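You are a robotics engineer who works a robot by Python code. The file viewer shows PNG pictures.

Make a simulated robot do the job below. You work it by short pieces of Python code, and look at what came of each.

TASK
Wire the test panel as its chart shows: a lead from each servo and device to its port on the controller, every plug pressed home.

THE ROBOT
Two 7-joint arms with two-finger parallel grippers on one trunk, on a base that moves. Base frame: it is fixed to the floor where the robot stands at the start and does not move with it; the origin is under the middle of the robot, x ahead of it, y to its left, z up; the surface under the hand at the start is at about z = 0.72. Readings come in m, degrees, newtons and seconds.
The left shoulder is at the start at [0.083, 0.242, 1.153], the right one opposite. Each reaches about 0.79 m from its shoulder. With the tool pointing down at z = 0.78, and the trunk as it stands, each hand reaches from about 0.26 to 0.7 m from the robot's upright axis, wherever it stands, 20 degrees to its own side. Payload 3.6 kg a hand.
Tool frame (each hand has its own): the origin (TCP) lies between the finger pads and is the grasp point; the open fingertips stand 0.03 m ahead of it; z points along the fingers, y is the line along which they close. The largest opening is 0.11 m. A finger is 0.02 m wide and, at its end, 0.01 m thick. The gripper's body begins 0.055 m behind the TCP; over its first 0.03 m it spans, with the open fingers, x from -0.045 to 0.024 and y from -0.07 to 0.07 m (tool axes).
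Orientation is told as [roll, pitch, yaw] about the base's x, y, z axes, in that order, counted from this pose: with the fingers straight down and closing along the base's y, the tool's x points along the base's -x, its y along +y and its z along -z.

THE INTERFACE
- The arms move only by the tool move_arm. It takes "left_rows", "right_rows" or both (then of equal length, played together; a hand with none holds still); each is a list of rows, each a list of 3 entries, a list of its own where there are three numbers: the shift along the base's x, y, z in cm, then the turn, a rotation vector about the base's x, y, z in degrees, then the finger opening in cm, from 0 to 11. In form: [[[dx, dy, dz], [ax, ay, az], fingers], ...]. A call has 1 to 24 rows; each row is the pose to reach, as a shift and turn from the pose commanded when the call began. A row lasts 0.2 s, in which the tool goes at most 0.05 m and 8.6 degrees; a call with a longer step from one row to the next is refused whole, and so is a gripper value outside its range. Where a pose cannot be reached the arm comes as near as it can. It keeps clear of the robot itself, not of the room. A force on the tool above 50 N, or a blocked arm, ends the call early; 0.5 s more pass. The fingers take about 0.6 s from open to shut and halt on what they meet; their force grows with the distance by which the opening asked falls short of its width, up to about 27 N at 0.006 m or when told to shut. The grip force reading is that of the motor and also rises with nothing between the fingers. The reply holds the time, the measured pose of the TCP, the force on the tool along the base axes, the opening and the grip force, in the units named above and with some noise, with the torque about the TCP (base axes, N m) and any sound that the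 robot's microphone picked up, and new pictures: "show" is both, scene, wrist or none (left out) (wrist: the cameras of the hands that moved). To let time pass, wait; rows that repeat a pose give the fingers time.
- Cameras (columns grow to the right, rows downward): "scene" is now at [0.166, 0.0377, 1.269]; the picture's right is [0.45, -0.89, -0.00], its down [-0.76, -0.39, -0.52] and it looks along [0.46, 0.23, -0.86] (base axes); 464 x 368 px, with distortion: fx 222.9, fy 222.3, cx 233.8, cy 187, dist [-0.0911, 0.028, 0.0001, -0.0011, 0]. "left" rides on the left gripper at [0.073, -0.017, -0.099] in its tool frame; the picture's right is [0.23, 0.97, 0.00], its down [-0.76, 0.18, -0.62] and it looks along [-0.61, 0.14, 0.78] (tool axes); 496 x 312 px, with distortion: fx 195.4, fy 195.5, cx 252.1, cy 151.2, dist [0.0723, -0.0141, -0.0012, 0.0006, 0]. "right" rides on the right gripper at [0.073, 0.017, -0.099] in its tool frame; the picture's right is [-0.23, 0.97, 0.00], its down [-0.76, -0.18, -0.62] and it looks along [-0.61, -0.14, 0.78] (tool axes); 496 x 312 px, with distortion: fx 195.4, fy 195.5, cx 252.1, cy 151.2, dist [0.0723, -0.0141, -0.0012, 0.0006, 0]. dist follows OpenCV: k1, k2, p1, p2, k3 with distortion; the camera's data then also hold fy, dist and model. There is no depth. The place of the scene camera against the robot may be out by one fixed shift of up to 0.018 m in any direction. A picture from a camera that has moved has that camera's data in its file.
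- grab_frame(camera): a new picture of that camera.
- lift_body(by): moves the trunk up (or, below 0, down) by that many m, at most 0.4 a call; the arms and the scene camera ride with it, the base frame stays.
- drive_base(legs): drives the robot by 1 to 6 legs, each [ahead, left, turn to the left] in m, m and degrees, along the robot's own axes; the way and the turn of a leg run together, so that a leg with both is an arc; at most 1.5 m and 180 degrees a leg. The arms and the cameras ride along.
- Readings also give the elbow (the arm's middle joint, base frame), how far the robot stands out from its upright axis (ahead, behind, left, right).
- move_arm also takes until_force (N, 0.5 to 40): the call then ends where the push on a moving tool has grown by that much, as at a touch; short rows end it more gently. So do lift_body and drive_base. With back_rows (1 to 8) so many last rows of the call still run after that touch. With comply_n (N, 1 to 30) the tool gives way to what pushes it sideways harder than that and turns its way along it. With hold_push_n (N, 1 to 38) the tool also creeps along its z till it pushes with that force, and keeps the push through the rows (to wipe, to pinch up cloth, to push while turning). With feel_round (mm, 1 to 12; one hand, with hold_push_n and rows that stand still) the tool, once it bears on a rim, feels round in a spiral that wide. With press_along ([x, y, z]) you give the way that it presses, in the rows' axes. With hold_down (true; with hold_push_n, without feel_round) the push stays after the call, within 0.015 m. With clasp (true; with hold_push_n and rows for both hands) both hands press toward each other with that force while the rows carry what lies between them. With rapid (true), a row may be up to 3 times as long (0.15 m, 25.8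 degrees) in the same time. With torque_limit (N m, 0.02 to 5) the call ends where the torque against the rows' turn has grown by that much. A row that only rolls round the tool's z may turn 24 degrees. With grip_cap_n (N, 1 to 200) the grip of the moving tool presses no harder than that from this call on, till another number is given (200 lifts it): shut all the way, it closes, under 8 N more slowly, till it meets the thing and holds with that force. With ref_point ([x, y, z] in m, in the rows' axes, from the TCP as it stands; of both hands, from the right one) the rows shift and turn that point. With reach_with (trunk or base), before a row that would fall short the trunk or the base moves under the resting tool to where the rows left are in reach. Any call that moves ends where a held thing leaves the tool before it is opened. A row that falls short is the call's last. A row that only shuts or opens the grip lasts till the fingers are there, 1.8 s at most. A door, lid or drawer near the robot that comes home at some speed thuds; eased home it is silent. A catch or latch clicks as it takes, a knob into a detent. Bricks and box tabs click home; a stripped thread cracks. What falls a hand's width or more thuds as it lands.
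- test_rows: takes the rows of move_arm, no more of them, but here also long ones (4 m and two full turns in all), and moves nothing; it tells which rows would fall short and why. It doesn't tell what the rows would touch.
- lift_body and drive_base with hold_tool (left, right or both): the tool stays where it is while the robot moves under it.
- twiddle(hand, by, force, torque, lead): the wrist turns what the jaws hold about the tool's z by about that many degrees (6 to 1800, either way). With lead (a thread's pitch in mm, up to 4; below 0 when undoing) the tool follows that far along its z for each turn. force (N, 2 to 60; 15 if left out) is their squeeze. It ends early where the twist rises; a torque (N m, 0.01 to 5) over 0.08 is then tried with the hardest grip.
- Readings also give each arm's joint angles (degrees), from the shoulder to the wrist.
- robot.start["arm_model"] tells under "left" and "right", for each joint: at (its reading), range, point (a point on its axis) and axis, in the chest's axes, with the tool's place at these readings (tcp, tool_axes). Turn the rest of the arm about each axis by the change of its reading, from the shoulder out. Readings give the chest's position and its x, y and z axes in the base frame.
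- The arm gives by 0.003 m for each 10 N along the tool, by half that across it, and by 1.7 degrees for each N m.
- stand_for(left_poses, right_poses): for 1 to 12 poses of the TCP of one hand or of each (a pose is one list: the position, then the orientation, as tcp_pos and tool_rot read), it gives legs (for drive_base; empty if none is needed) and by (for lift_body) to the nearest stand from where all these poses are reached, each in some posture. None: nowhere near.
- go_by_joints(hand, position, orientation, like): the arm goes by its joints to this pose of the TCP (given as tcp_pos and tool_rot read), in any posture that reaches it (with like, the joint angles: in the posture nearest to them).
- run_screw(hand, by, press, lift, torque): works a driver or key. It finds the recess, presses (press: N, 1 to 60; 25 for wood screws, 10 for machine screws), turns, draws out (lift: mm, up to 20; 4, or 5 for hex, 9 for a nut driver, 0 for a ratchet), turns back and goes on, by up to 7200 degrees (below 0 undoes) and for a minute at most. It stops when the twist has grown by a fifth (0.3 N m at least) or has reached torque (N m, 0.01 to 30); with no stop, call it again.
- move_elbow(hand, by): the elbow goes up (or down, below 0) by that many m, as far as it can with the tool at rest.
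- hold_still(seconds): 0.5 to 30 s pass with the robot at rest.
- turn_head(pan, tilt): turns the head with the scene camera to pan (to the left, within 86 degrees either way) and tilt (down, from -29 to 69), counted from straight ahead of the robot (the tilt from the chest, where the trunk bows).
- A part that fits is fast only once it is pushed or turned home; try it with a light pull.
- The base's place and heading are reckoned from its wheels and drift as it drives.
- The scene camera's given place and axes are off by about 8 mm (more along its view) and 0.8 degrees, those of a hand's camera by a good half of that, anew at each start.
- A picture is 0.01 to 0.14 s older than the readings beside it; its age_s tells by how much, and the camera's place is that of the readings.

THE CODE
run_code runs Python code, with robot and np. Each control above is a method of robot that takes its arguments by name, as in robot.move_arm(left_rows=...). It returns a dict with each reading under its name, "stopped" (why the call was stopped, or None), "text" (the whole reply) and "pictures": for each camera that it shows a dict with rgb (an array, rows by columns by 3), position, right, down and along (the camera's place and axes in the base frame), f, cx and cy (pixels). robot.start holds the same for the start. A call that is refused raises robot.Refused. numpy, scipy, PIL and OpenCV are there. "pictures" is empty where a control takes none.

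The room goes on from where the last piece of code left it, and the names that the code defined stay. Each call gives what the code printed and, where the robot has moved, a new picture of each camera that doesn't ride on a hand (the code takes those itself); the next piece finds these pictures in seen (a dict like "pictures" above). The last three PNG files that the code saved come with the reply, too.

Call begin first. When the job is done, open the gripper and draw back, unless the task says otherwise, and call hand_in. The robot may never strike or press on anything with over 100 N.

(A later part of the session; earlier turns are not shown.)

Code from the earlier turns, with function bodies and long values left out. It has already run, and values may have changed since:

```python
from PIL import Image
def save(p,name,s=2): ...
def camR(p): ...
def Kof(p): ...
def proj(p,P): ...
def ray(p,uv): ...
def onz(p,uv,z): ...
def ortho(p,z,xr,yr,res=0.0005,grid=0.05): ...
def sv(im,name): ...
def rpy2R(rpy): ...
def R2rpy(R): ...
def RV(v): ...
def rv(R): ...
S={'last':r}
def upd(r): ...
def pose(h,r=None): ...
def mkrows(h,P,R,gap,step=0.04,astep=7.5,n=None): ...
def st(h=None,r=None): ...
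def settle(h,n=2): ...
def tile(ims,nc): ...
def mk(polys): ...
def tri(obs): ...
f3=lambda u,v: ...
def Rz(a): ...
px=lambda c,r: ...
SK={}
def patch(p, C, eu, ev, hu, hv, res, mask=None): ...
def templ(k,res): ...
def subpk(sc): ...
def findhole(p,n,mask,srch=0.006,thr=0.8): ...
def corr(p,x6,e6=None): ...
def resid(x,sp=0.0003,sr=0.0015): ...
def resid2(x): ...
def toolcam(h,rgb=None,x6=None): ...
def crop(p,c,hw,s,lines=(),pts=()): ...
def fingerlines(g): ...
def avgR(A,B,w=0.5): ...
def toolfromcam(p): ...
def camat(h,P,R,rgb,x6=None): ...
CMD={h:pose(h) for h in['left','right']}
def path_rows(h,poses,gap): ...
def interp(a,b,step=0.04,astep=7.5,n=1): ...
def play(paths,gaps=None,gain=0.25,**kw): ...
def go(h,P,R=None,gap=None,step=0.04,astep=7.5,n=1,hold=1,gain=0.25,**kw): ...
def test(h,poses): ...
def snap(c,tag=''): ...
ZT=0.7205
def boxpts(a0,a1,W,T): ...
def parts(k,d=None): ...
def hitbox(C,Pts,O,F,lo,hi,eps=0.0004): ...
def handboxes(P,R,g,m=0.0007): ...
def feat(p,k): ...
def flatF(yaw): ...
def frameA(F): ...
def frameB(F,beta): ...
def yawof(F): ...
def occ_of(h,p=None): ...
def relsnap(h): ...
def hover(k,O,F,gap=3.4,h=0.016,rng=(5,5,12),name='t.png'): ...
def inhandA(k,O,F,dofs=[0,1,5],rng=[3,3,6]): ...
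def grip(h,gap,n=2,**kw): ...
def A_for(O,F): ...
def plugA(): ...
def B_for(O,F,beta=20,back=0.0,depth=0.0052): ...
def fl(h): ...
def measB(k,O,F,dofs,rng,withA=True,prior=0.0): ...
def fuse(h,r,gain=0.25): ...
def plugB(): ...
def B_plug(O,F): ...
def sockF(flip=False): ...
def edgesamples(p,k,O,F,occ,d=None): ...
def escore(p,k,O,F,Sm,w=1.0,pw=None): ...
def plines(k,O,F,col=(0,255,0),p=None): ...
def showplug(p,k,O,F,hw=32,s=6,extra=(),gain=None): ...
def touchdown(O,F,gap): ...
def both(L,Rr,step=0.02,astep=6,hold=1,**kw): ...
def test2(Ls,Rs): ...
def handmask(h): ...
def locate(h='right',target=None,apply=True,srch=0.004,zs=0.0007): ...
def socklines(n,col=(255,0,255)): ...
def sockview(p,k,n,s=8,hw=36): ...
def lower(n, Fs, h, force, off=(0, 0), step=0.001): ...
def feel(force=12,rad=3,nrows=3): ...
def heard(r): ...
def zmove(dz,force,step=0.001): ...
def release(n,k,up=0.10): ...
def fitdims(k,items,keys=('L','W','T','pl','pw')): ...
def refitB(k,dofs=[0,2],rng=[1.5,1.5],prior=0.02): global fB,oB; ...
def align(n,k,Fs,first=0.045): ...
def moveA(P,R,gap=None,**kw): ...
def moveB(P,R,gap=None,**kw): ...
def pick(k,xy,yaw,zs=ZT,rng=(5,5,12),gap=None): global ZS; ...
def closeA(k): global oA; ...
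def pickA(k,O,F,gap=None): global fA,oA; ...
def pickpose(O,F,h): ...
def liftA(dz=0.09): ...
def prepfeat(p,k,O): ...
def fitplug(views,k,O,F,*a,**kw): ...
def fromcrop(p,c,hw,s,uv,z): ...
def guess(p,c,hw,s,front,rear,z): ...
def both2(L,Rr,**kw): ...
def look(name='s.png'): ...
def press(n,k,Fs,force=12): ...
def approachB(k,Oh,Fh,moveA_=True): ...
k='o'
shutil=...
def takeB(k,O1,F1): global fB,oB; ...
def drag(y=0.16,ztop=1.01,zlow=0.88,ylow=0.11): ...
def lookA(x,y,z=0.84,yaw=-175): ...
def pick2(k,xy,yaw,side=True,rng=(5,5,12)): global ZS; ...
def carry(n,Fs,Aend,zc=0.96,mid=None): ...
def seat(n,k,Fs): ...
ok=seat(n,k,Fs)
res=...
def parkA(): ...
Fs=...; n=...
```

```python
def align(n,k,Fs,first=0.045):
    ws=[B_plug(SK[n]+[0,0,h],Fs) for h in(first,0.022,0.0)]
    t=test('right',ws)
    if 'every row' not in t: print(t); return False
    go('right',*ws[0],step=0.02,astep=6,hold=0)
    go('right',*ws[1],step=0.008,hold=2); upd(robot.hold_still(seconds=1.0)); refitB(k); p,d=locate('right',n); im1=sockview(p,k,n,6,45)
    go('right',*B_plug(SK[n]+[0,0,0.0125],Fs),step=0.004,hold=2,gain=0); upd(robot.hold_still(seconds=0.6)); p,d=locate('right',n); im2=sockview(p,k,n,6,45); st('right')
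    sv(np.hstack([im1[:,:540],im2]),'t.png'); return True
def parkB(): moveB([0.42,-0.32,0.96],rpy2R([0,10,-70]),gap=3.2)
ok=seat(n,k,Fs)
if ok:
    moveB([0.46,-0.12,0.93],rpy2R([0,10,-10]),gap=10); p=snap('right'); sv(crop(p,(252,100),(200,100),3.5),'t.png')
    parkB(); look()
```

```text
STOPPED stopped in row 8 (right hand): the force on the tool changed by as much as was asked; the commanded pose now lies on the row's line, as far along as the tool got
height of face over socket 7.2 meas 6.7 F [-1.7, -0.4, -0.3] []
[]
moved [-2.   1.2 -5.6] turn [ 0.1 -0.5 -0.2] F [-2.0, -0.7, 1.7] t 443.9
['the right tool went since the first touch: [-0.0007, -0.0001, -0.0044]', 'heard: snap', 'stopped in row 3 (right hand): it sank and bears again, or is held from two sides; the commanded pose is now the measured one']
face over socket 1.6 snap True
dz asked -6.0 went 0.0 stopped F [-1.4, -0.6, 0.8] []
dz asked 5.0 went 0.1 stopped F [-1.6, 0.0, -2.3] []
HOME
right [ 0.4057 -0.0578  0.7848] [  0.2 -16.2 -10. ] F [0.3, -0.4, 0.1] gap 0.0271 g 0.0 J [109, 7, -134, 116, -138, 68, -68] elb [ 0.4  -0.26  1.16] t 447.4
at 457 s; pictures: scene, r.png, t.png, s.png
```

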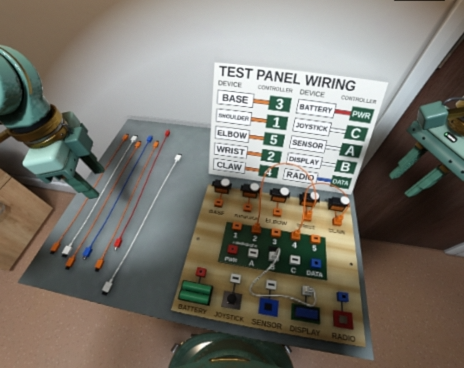

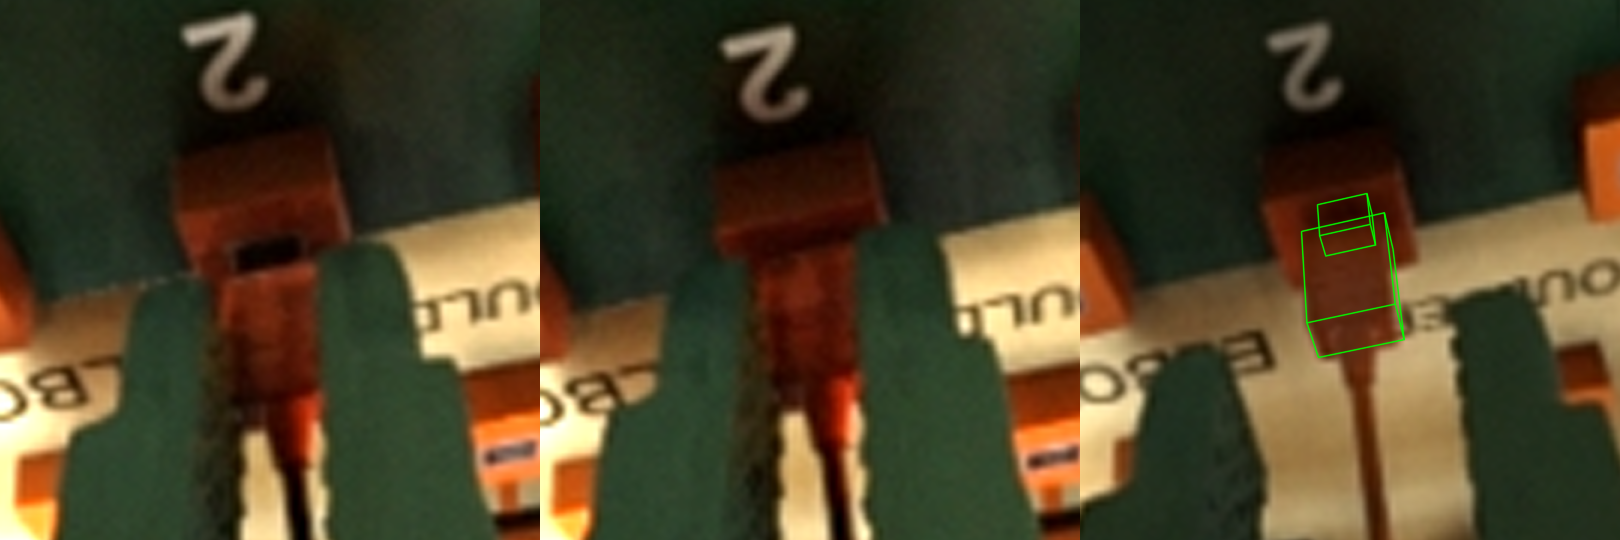

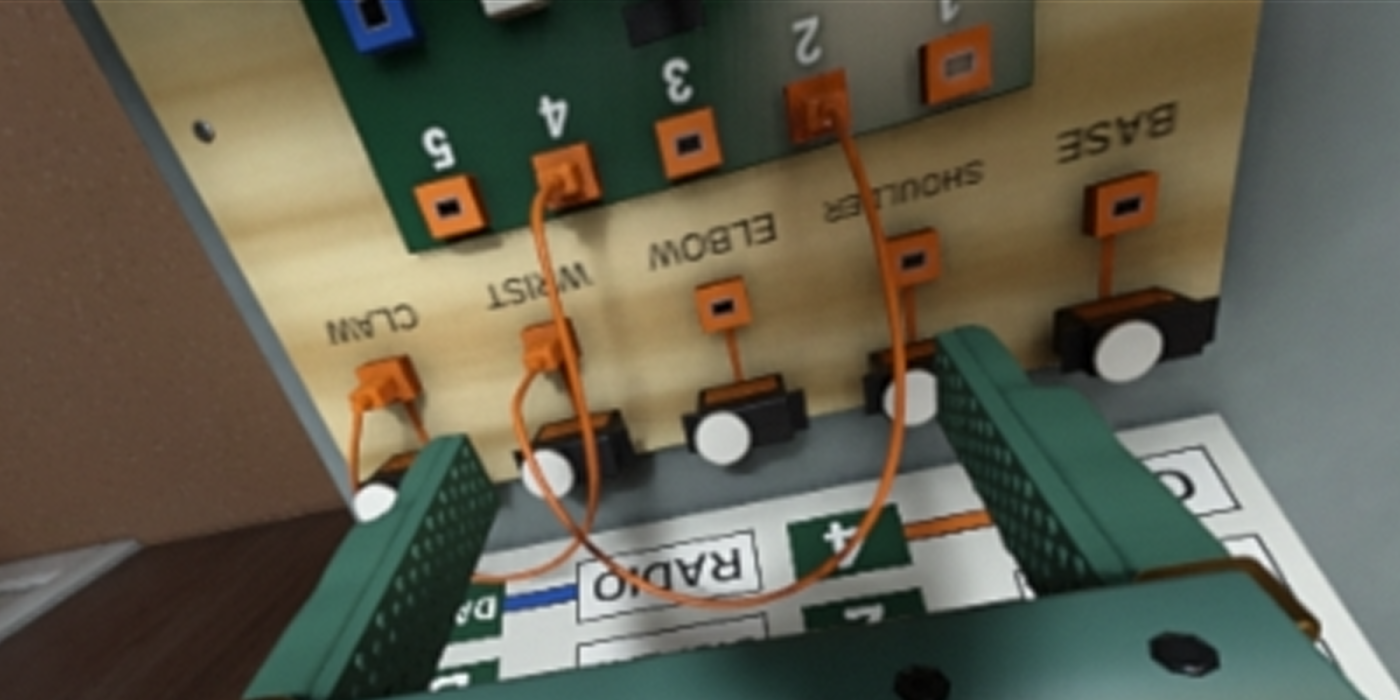

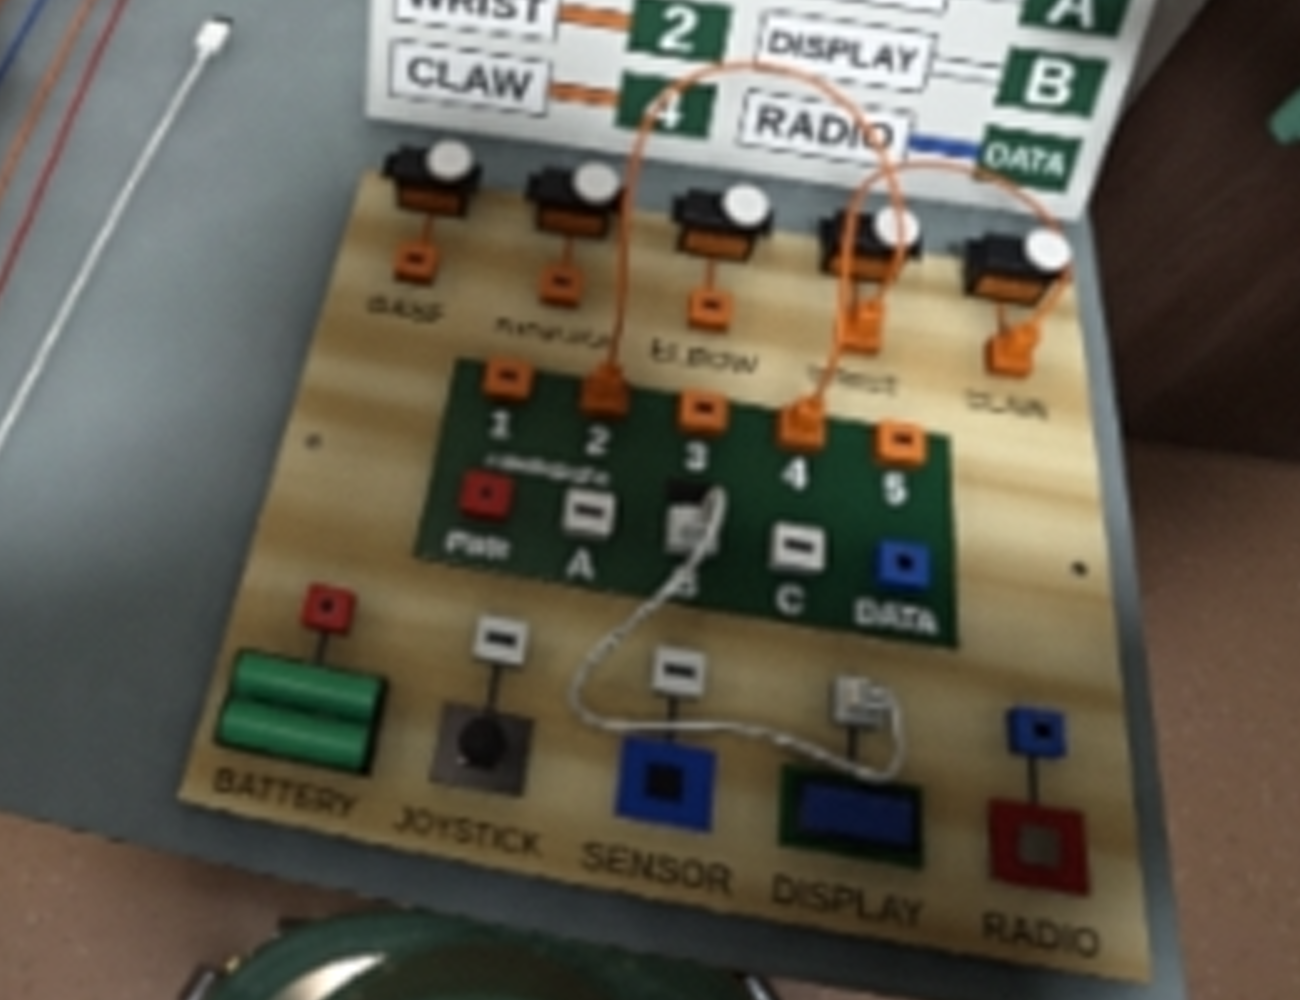

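```python
k='w'
moveA([0.33,0.30,0.81],rpy2R([0,8,-15]),gap=9); st('left')
p=snap('left'); sv(crop(p,(252,100),(200,100),3.5),'l.png')
for xy in [(0.269,0.277)]:
    O=np.array([*xy,ZT+0.0035]); F=flatF(165); ZS=ZT
    print(test('left',[pickpose(O,F,0.05),pickpose(O,F,0.0)]))
```

```text
left [0.3275 0.3003 0.8075] [ -0.1   8.2 -14.9] F [-0.4, -0.9, -0.6] gap 0.0905 g 0.1 J [77, 71, -94, 131, 102, -97, 76] elb [0.2  0.53 1.08] t 458.9 
left hand would fall short: row 1 (row 1: joint 4 at its end (1 is at the shoulder); short by 0.02 m and 2.0 degrees; another posture of the arm reaches the last pose; with reach_with the robot looks for a place from which the rows are in reach)
at 459 s; pictures: scene, l.png
```

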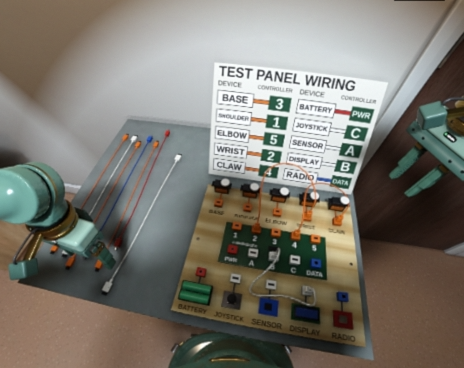

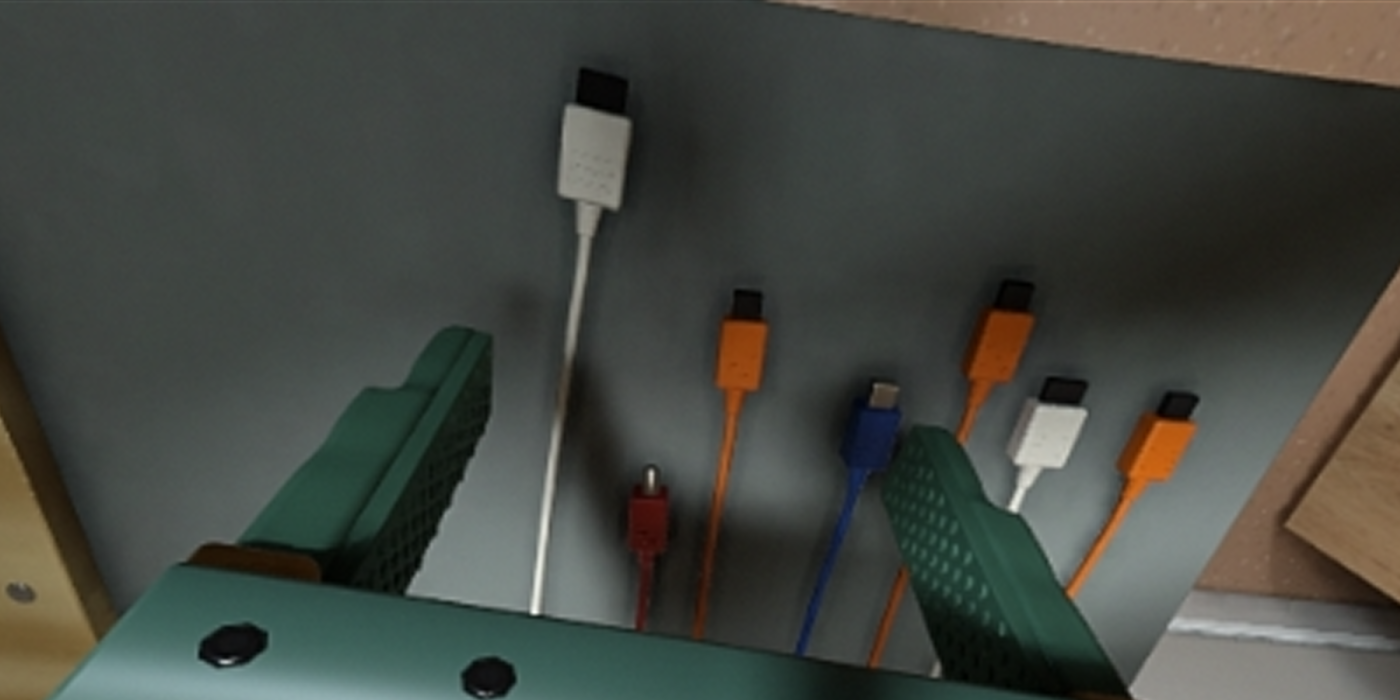

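```python
xy,yaw=guess(p,(252,100),(200,100),3.5,(599,111),(589,202),ZT+0.007)
print(S['last']['chest position'])
r=upd(robot.lift_body(by=0.05)); r=upd(robot.hold_still(seconds=1.0)); print(r['chest position'],r['chest axes'],r['robot x, y, heading'])
def sync(h):
    CMD[h]=(np.array([9.,9,9]),CMD[h][1]); q=snap(h); CMD[h]=(q['P'],q['R'])
sync('left'); sync('right'); st()
O=np.array([*xy,ZT+0.0035]); F=flatF(yaw)
print(test('left',[pickpose(O,F,0.05),pickpose(O,F,0.0),pickpose(O+[0.03,-0.02,0],F,0.09)]))
```

```text
[0.267  0.28   0.7275] 165.6 19.5
[0.0701, -0.0013, 1.1386]
[0.0534, -0.0005, 1.1865] [[0.9891, 0.0, -0.1475], [0.0, 1.0, 0.0], [0.1475, 0.0, 0.9891]] [-0.0, 0.001, -0.3]
left [0.3273 0.3003 0.8595] [ -0.1   7.7 -14.9] F [0.2, 0.7, 0.6] gap 0.0905 g 0.1 J [66, 70, -82, 128, 104, -102, 76] elb [0.19 0.52 1.11] t 461.1 
right [ 0.4205 -0.3193  1.0107] [  0.1   9.6 -70.1] F [-1.0, 0.0, -0.4] gap 0.0314 g 0.1 J [102, 71, -92, 115, -113, 106, -100] elb [ 0.2  -0.53  1.19] t 461.1 
every row is in reach
at 461 s; pictures: scene
```

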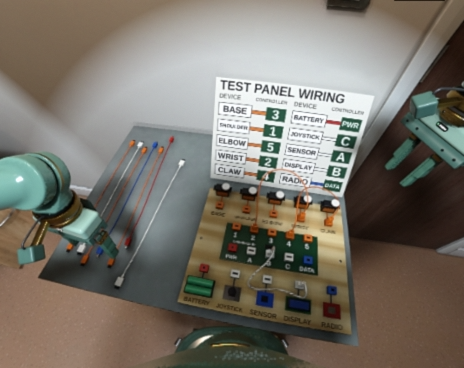

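```python
def liftA(dz=0.09,dx=0.005,dy=0.0):
    P,R=CMD['left']; go('left',P+[0,0,0.025],step=0.01,hold=0,gain=0); moveA(P+[dx,dy,dz],R,step=0.02,hold=0)
def first(k,xy,yaw,Oh,dx=0.01,gap=None):
    moveB([0.40,-0.08,0.98],rpy2R([0,40,-85]),gap=3.2,hold=0)
    ok=pick(k,xy,yaw,gap=gap); print(ok)
    if not ok: return None
    shutil.copy('t.png','l.png'); liftA(0.09,dx,-0.01)
    res=approachB(k,np.array(Oh),Rz(110)@RV([0,12,0])); st(); return res
res=first(k,xy,yaw,[0.35,0.18,0.87],dx=0.03)
```

```text
plug [0.2668 0.2796 0.724 ] 164.8 score 0.69 shift [ 0.1  0.5 -0.8]
STOPPED stopped in row 8 (left hand): the force on the tool changed by as much as was asked; the commanded pose now lies on the row's line, as far along as the tool got
touch at 0.7191 [-1.4, 0.4, 0.8]
score 0.66 shift [ 0.8 -0.7  0.6] in tool [-11.    0.6  27.5] [-0.   0.   0.6]
score 0.67 shift [ 0.2 -0.5 -0.1] in tool [-11.6   0.5  27.5] [-0.  -0.  -0.1]
left [0.2553 0.2826 0.7511] [ -0.1   0.2 -14.8] F [-1.1, -0.3, 0.0] gap 0.0103 g 26.5 J [45, 69, -89, 130, 64, -80, 80] elb [0.15 0.52 1.07] t 470.5 
True
score 0.62 shift [ 0.1  0.  -0.1  1.6] in tool [ 1.6 -0.  50.1] [-0.   1.6 -0. ]
left [0.3452 0.1966 0.8915] [  0.1 -11.9 -69.7] F [0.9, 0.4, -0.2] gap 0.0103 g 27.1 J [64, 61, -76, 136, 94, -93, 31] elb [0.22 0.5  1.09] t 479.5 
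right [0.3652 0.1391 0.8954] [  0.3  58.1 -69.8] F [0.3, -0.6, -1.0] gap 0.0314 g 0.0 J [63, 13, -81, 93, -98, 53, -65] elb [ 0.33 -0.29  1.01] t 479.5
at 480 s; pictures: scene, r.png, l.png, t.png
```

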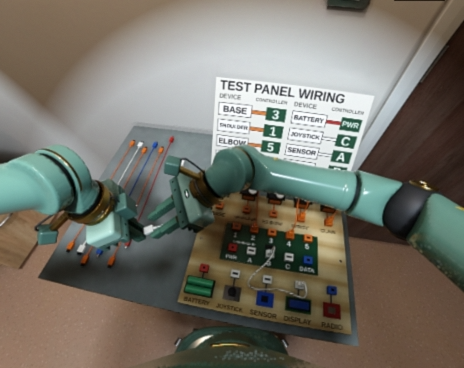

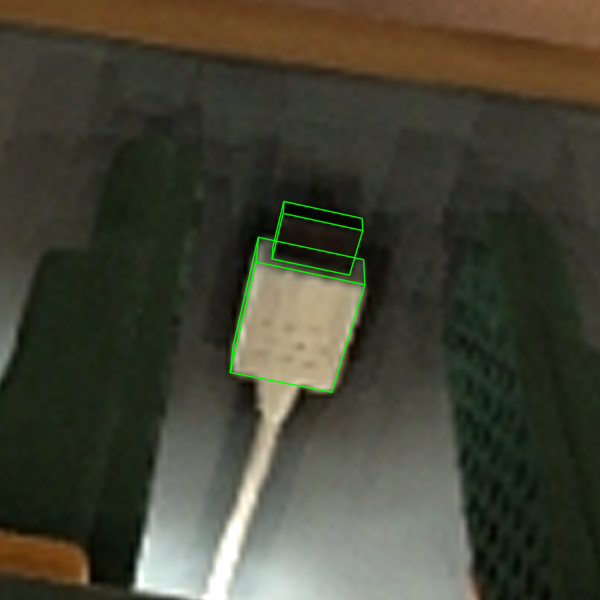

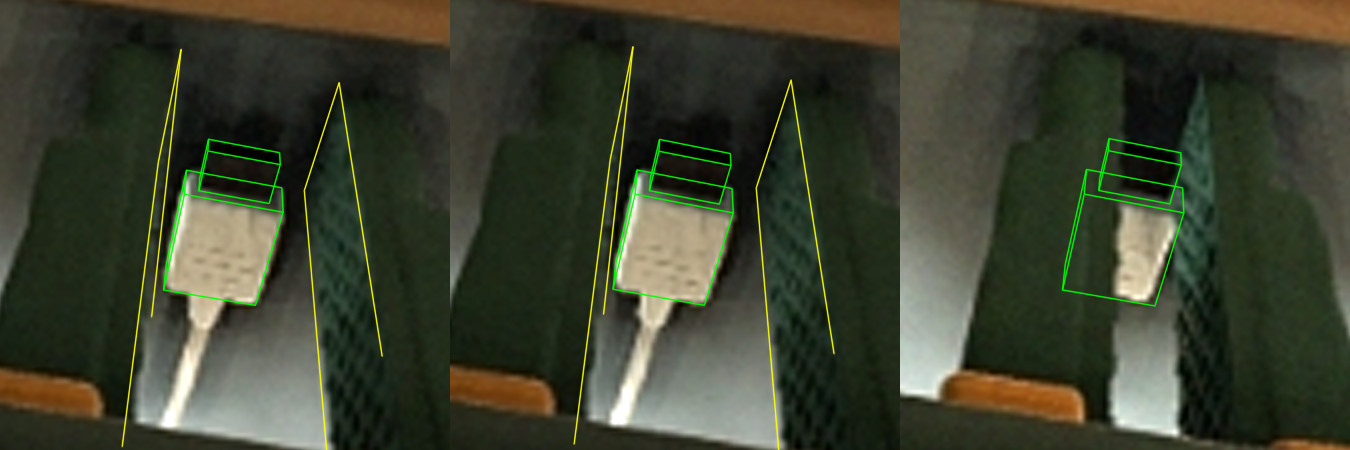

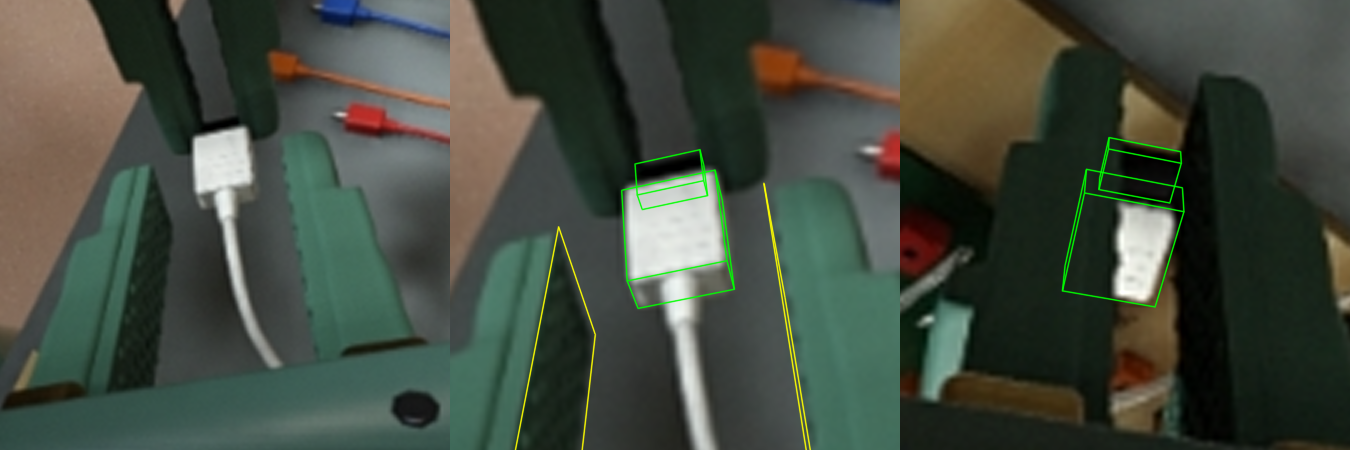

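```python
if takeB(k,*res):
    drag(0.18,1.0,0.88,0.12); p=lookA(0.54,0.16)
```

```text
score 0.62 shift [-0.3  0.1 -0.8] in tool [ 1.2 -0.1 39.6] [ 0.   1.6 -0. ]
right [0.3609 0.1514 0.8866] [  0.   58.  -69.9] F [-1.5, 0.0, 0.0] gap 0.0149 g 26.9 J [62, 11, -82, 91, -98, 52, -65] elb [ 0.32 -0.27  1.  ] t 482.2 
left [0.345  0.1961 0.8915] [  0.1 -11.9 -70.2] F [-0.3, 0.3, -0.7] gap 0.0505 g 0.0 J [64, 61, -76, 136, 94, -93, 31] elb [0.22 0.5  1.09] t 483.1 
in B [ 2.2  0.  36.7] beta 17.6 score 0.58
left [0.5417 0.1588 0.8397] [-1.000e-01  2.000e-01 -1.751e+02] F [0.1, 0.7, 0.7] gap 0.0793 g 0.1 J [70, 27, -73, 79, 98, -107, -92] elb [0.33 0.36 1.05] t 496.4 
right [0.3143 0.1154 0.9159] [  0.2  10.5 -30. ] F [0.4, 0.3, -0.3] gap 0.0149 g 26.7 J [97, -6, -104, 97, -109, 82, -73] elb [ 0.38 -0.18  1.17] t 496.4
at 496 s; pictures: scene, t.png, l.png
```

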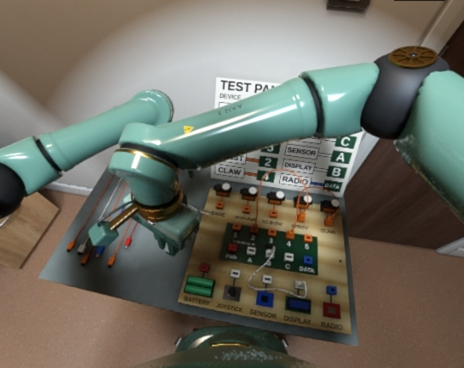

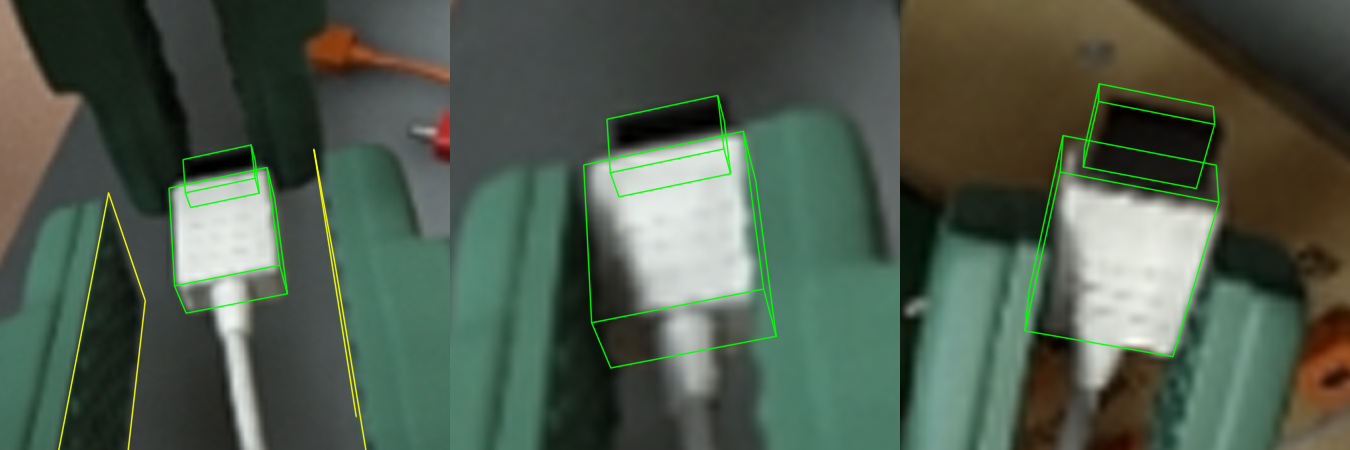

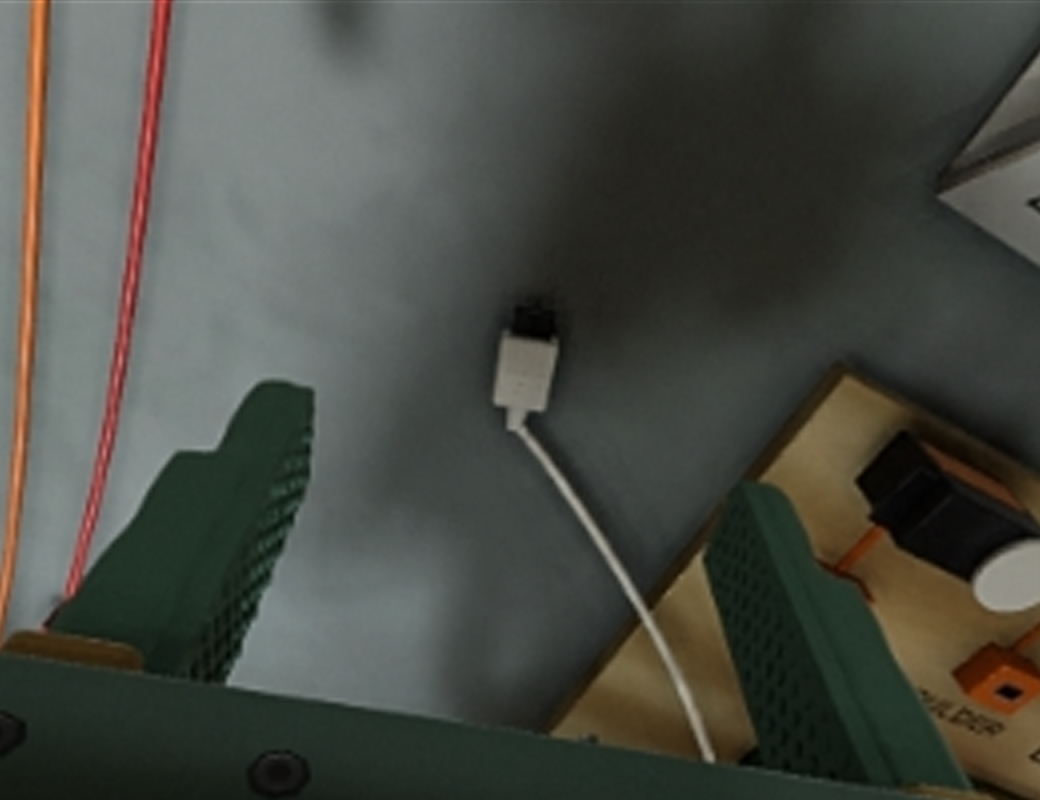

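```python
xy,yaw=guess(p,(252,100),(130,100),4,(529,342),(519,408),ZT+0.007)
ok=pick2(k,xy,yaw); print(ok)
```

```text
[0.5376 0.1569 0.7275] 9.6 19.6
plug [0.5404 0.1574 0.724 ] 8.7 score 0.64 shift [ 2.8  0.1 -0.9]
side fit [-0.8 -1.4 -1.7] 0.71
STOPPED stopped in row 8 (left hand): the force on the tool changed by as much as was asked; the commanded pose now lies on the row's line, as far along as the tool got
touch at 0.72 [1.7, -0.4, 0.9]
score 0.6 shift [-2.8 -0.4 -0.4] in tool [-14.6   0.4  27.5] [-0.   0.  -0.4]
score 0.56 shift [ 0.4 -1.1  0.3] in tool [-11.4   1.   27.5] [-0.   0.   0.3]
left [0.548  0.1585 0.7516] [ 1.000e-01 -1.000e-01 -1.718e+02] F [0.1, 0.2, 0.9] gap 0.0105 g 27.2 J [63, 20, -74, 63, 87, -93, -102] elb [0.32 0.32 1.01] t 507.6 
True
at 508 s; pictures: scene, r.png, t.png
```

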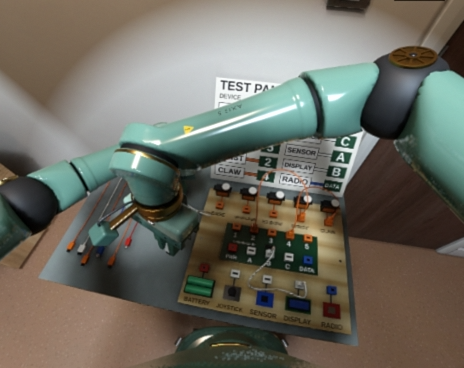

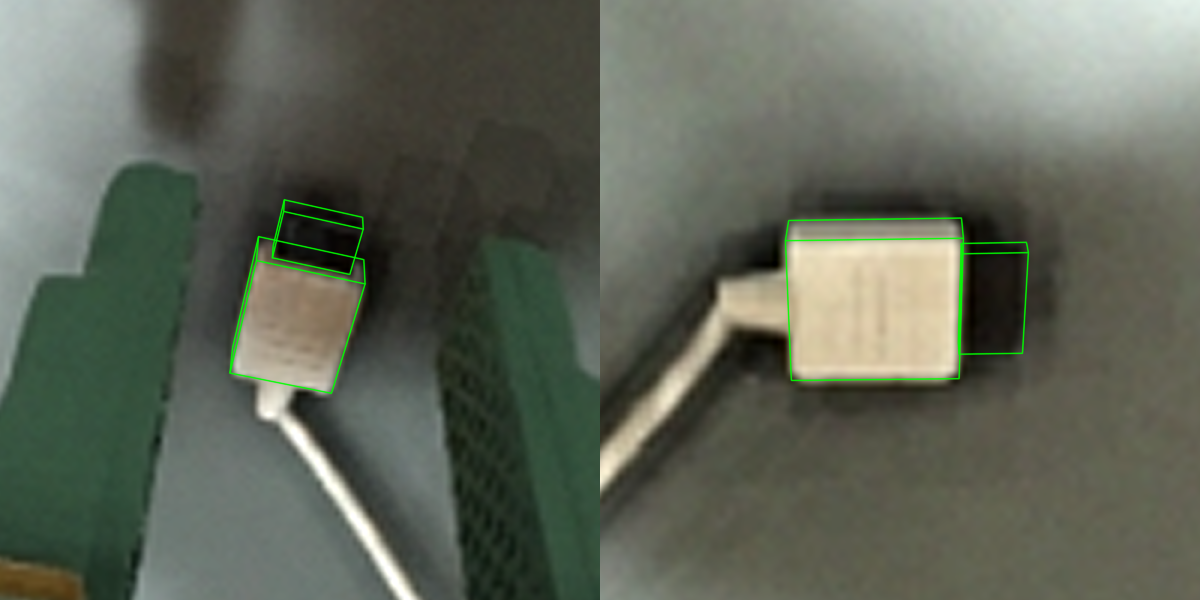

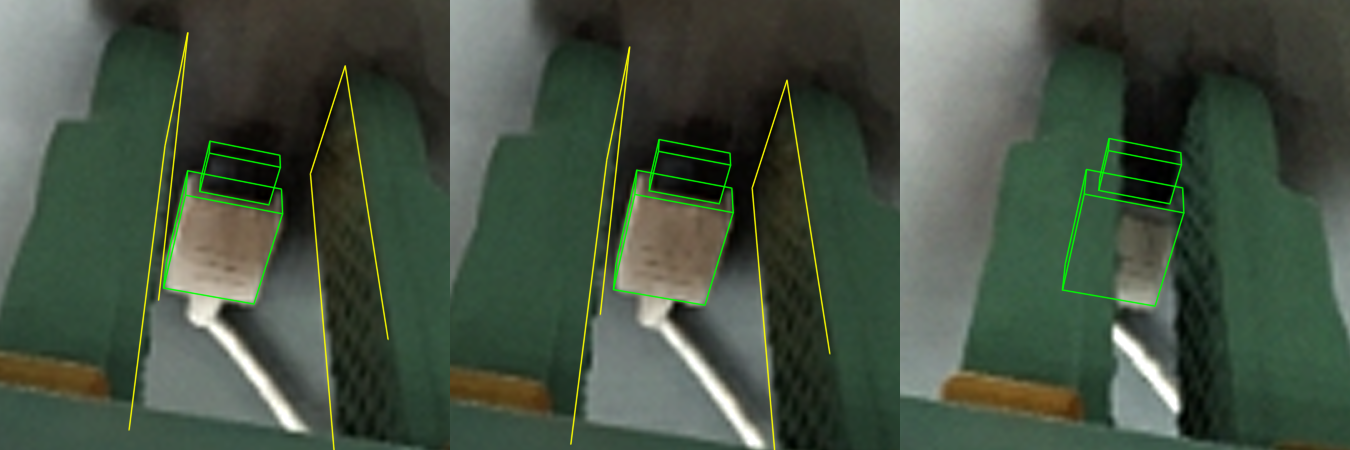

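```python
def carry_near(n,Aend,zc=0.97):
    Fs=sockF(True); liftA(0.10,-0.01); yb=SK[n][1]
    ya=Aend[1]
    both2(A_for(np.array([0.46,max(ya,0.12)+0.05,zc]),Rz(45)@RV([0,5,0])),B_plug(np.array([0.35,max(yb,-0.03),zc]),Rz(120)@RV([0,30,0])),hold=0)
    both2(A_for(np.array([0.38,ya+0.03,zc-0.02]),Rz(80)@RV([0,10,0])),B_plug(np.array([0.34,yb,zc-0.02]),Rz(70)@RV([0,30,0])),hold=0)
    both2(A_for(np.array([Aend[0],ya+0.02,zc-0.05]),Rz(80)@RV([0,10,0])),B_plug(np.array([SK[n][0]+0.04,yb,zc-0.06]),Rz(25)@RV([0,65,0])),hold=0)
    both2(A_for(np.array(Aend),Rz(75)@RV([0,12,0])),B_plug(SK[n]+[0.0,0,0.09],Fs)); st()
    p=snap('right'); sv(crop(p,(252,100),(200,100),3.5),'r.png'); look()
n='SENSOR'; Fs=sockF(True)
carry_near(n,[0.33,0.10,0.88])
```

```text
right hand would fall short: row 3 (row 3: joint 4 at its end (1 is at the shoulder); short by 0.009 m and 6.0 degrees; the last pose is in reach with the trunk moved by 0.05 m; with reach_with the robot looks for a place from which the rows are in reach)
Traceback (most recent call last):
  File "code85", line 11, in <module>
    carry_near(n,[0.33,0.10,0.88])
    ~~~~~~~~~~^^^^^^^^^^^^^^^^^^^^
  File "code85", line 6, in carry_near
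    both2(A_for(np.array([0.38,ya+0.03,zc-0.02]),Rz(80)@RV([0,10,0])),B_plug(np.array([0.34,yb,zc-0.02]),Rz(70)@RV([0,30,0])),hold=0)
    ~~~~~^^^^^^^^^^^^^^^^^^^^^^^^^^^^^^^^^^^^^^^^^^^^^^^^^^^^^^^^^^^^^^^^^^^^^^^^^^^^^^^^^^^^^^^^^^^^^^^^^^^^^^^^^^^^^^^^^^^^^^^^^^^^
  File "code65", line 5, in both2
    if 'every row' not in t: print(t); raise RuntimeError('short')
                                       ^^^^^^^^^^^^^^^^^^^^^^^^^^^
RuntimeError: short
at 512 s; pictures: scene
```

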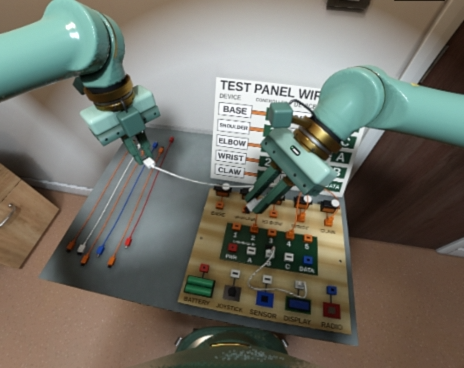

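```python
def carry_near2(n,Aend):
    Fs=sockF(True); yb=SK[n][1]; ya=Aend[1]
    both2(A_for(np.array([0.39,ya+0.04,0.94]),Rz(80)@RV([0,10,0])),B_plug(np.array([0.36,yb+0.02,0.92]),Rz(75)@RV([0,45,0])),hold=0); look('l.png')
    both2(A_for(np.array([Aend[0],ya+0.02,0.91]),Rz(80)@RV([0,10,0])),B_plug(np.array([SK[n][0]+0.04,yb,0.88]),Rz(30)@RV([0,72,0])),hold=0)
    both2(A_for(np.array(Aend),Rz(75)@RV([0,12,0])),B_plug(SK[n]+[0.0,0,0.09],Fs)); st()
    p=snap('right'); sv(crop(p,(252,100),(200,100),3.5),'r.png'); look()
carry_near2(n,[0.33,0.10,0.88])
```

```text
left [0.3334 0.1154 0.9023] [-1.000e-01 -1.190e+01 -1.049e+02] F [-0.3, -0.3, -0.2] gap 0.0105 g 27.0 J [77, 44, -88, 131, 102, -94, 10] elb [0.3  0.44 1.1 ] t 518.9 
right [ 0.2929 -0.0873  0.8708] [  0.  -17.4 170.2] F [-0.2, 0.3, 0.0] gap 0.0148 g 27.0 J [70, 33, -87, 123, -135, 109, 64] elb [ 0.32 -0.38  1.05] t 518.9
at 519 s; pictures: scene, l.png, r.png, s.png
```

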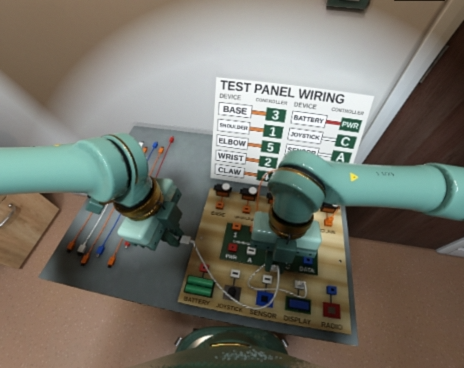

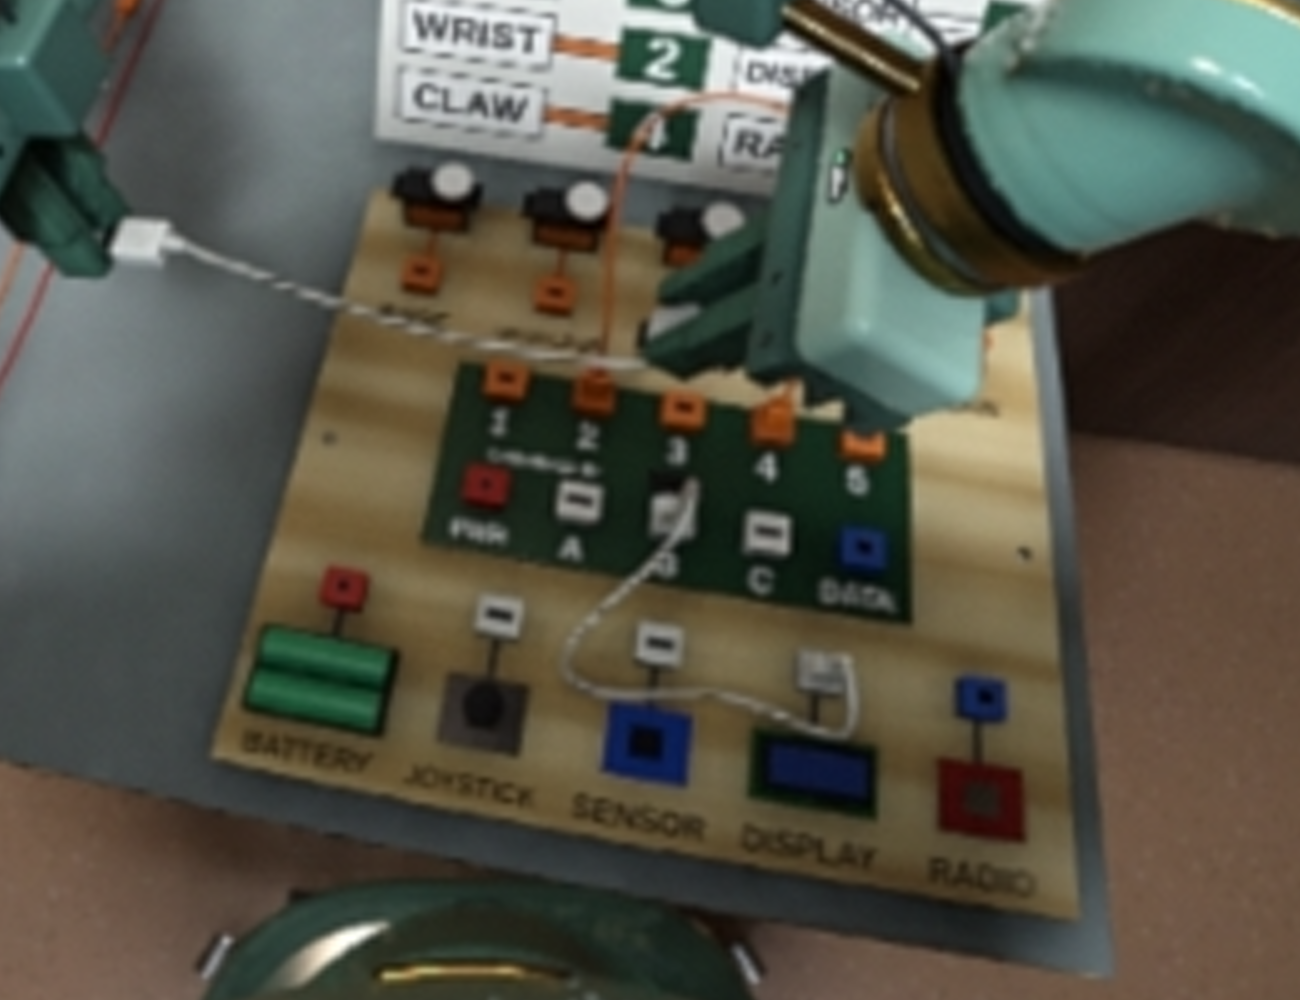

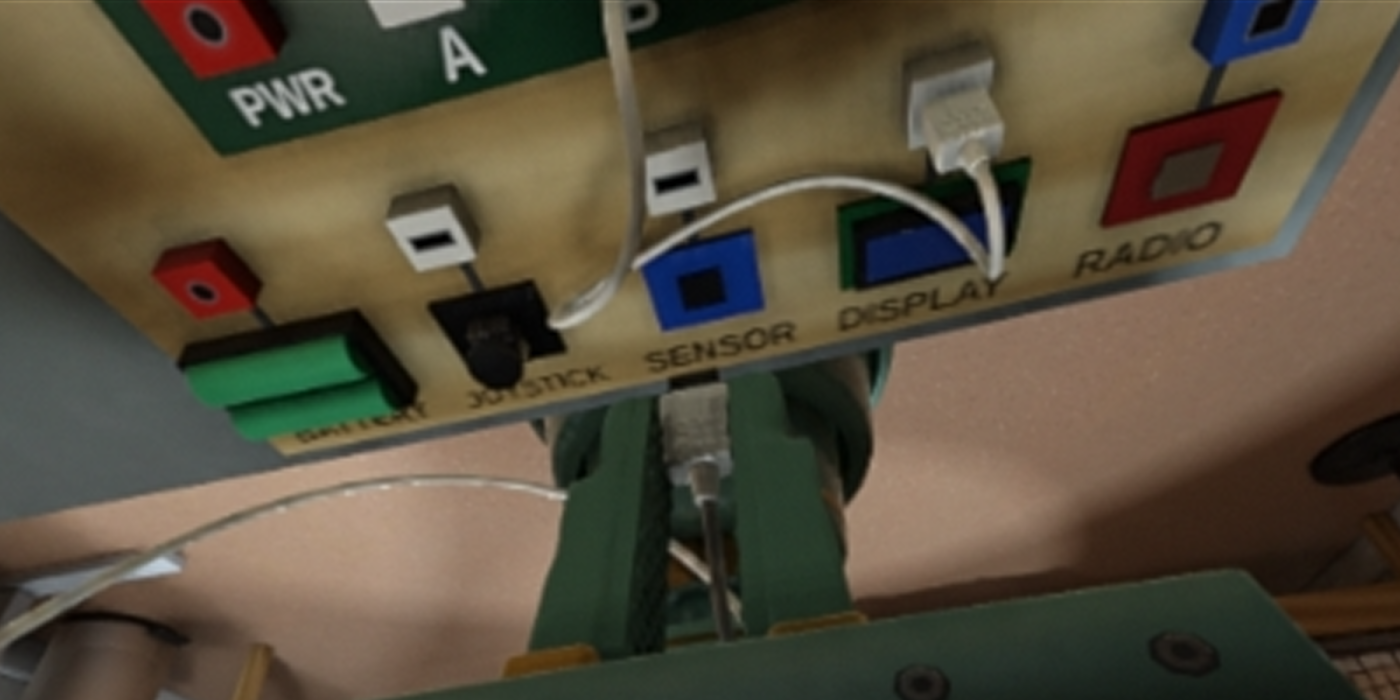

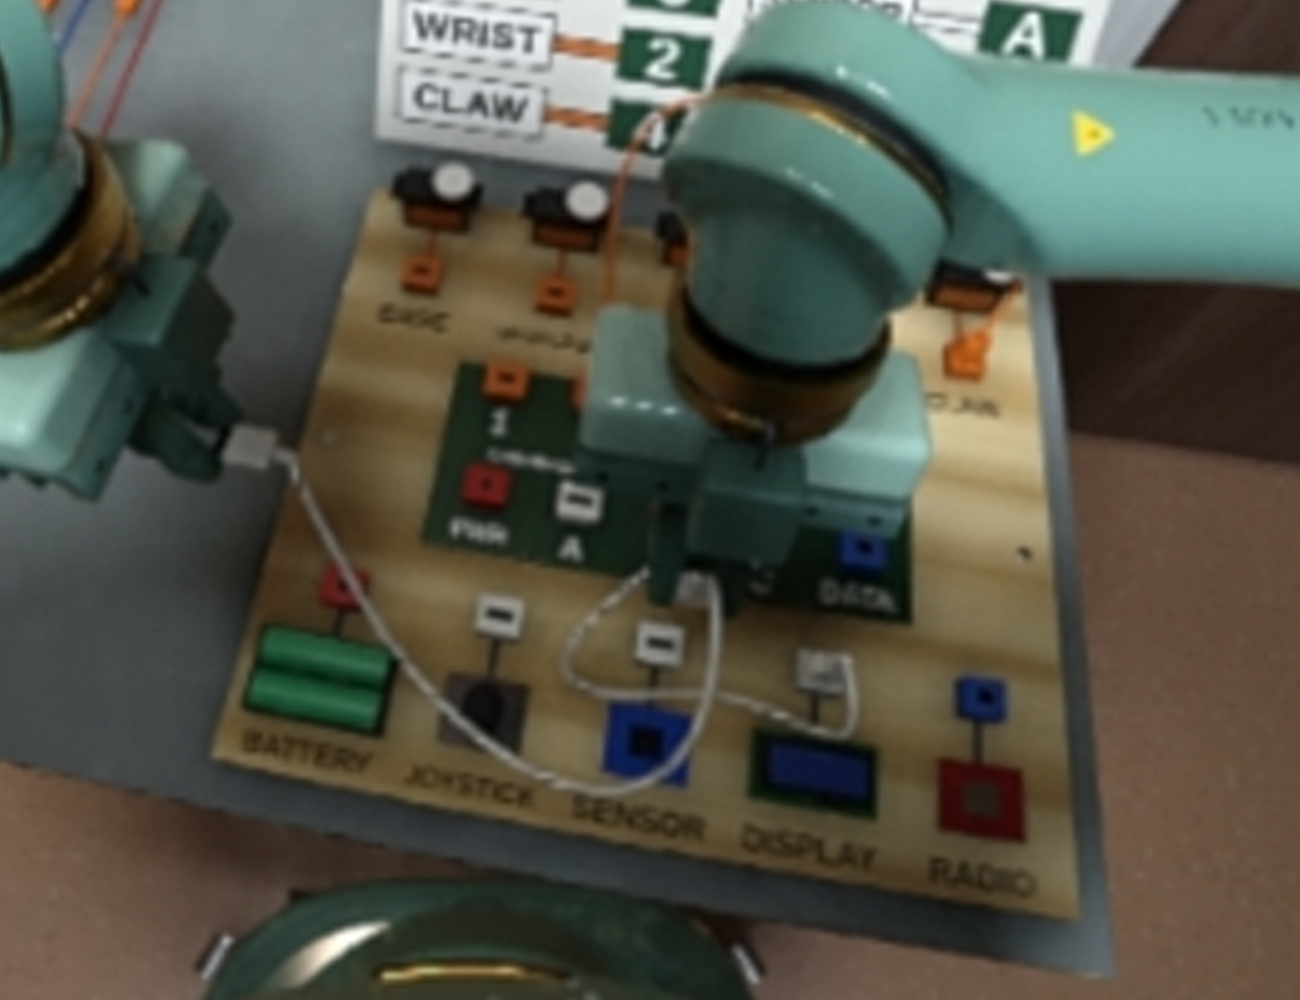

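```python
align(n,k,Fs); look()
```

```text
refit [ 0.  -0.2] score 0.57
holes {'PWR': [-0.9, 0.3], 'A': [-1.0, 0.5], 'BATTERY': [-0.6, 0.1], 'JOYSTICK': [-0.5, 0.2], 'SENSOR': [-0.7, 0.5], 'RADIO': [-1.2, 0.0]} corr [ 0.8 -0.7  0.1]
holes {'PWR': [-0.3, 0.0], 'A': [-0.4, 0.0], 'BATTERY': [-0.2, 0.1], 'JOYSTICK': [-0.2, -0.1]} corr [ 0.4 -0.1  0. ]
right [ 0.2925 -0.0868  0.7937] [  0.  -17.4 170.3] F [-0.5, -0.4, -0.2] gap 0.0148 g 26.7 J [62, 31, -92, 114, -140, 100, 62] elb [ 0.3  -0.38  1.02] t 523.7
at 524 s; pictures: scene, t.png, s.png
```

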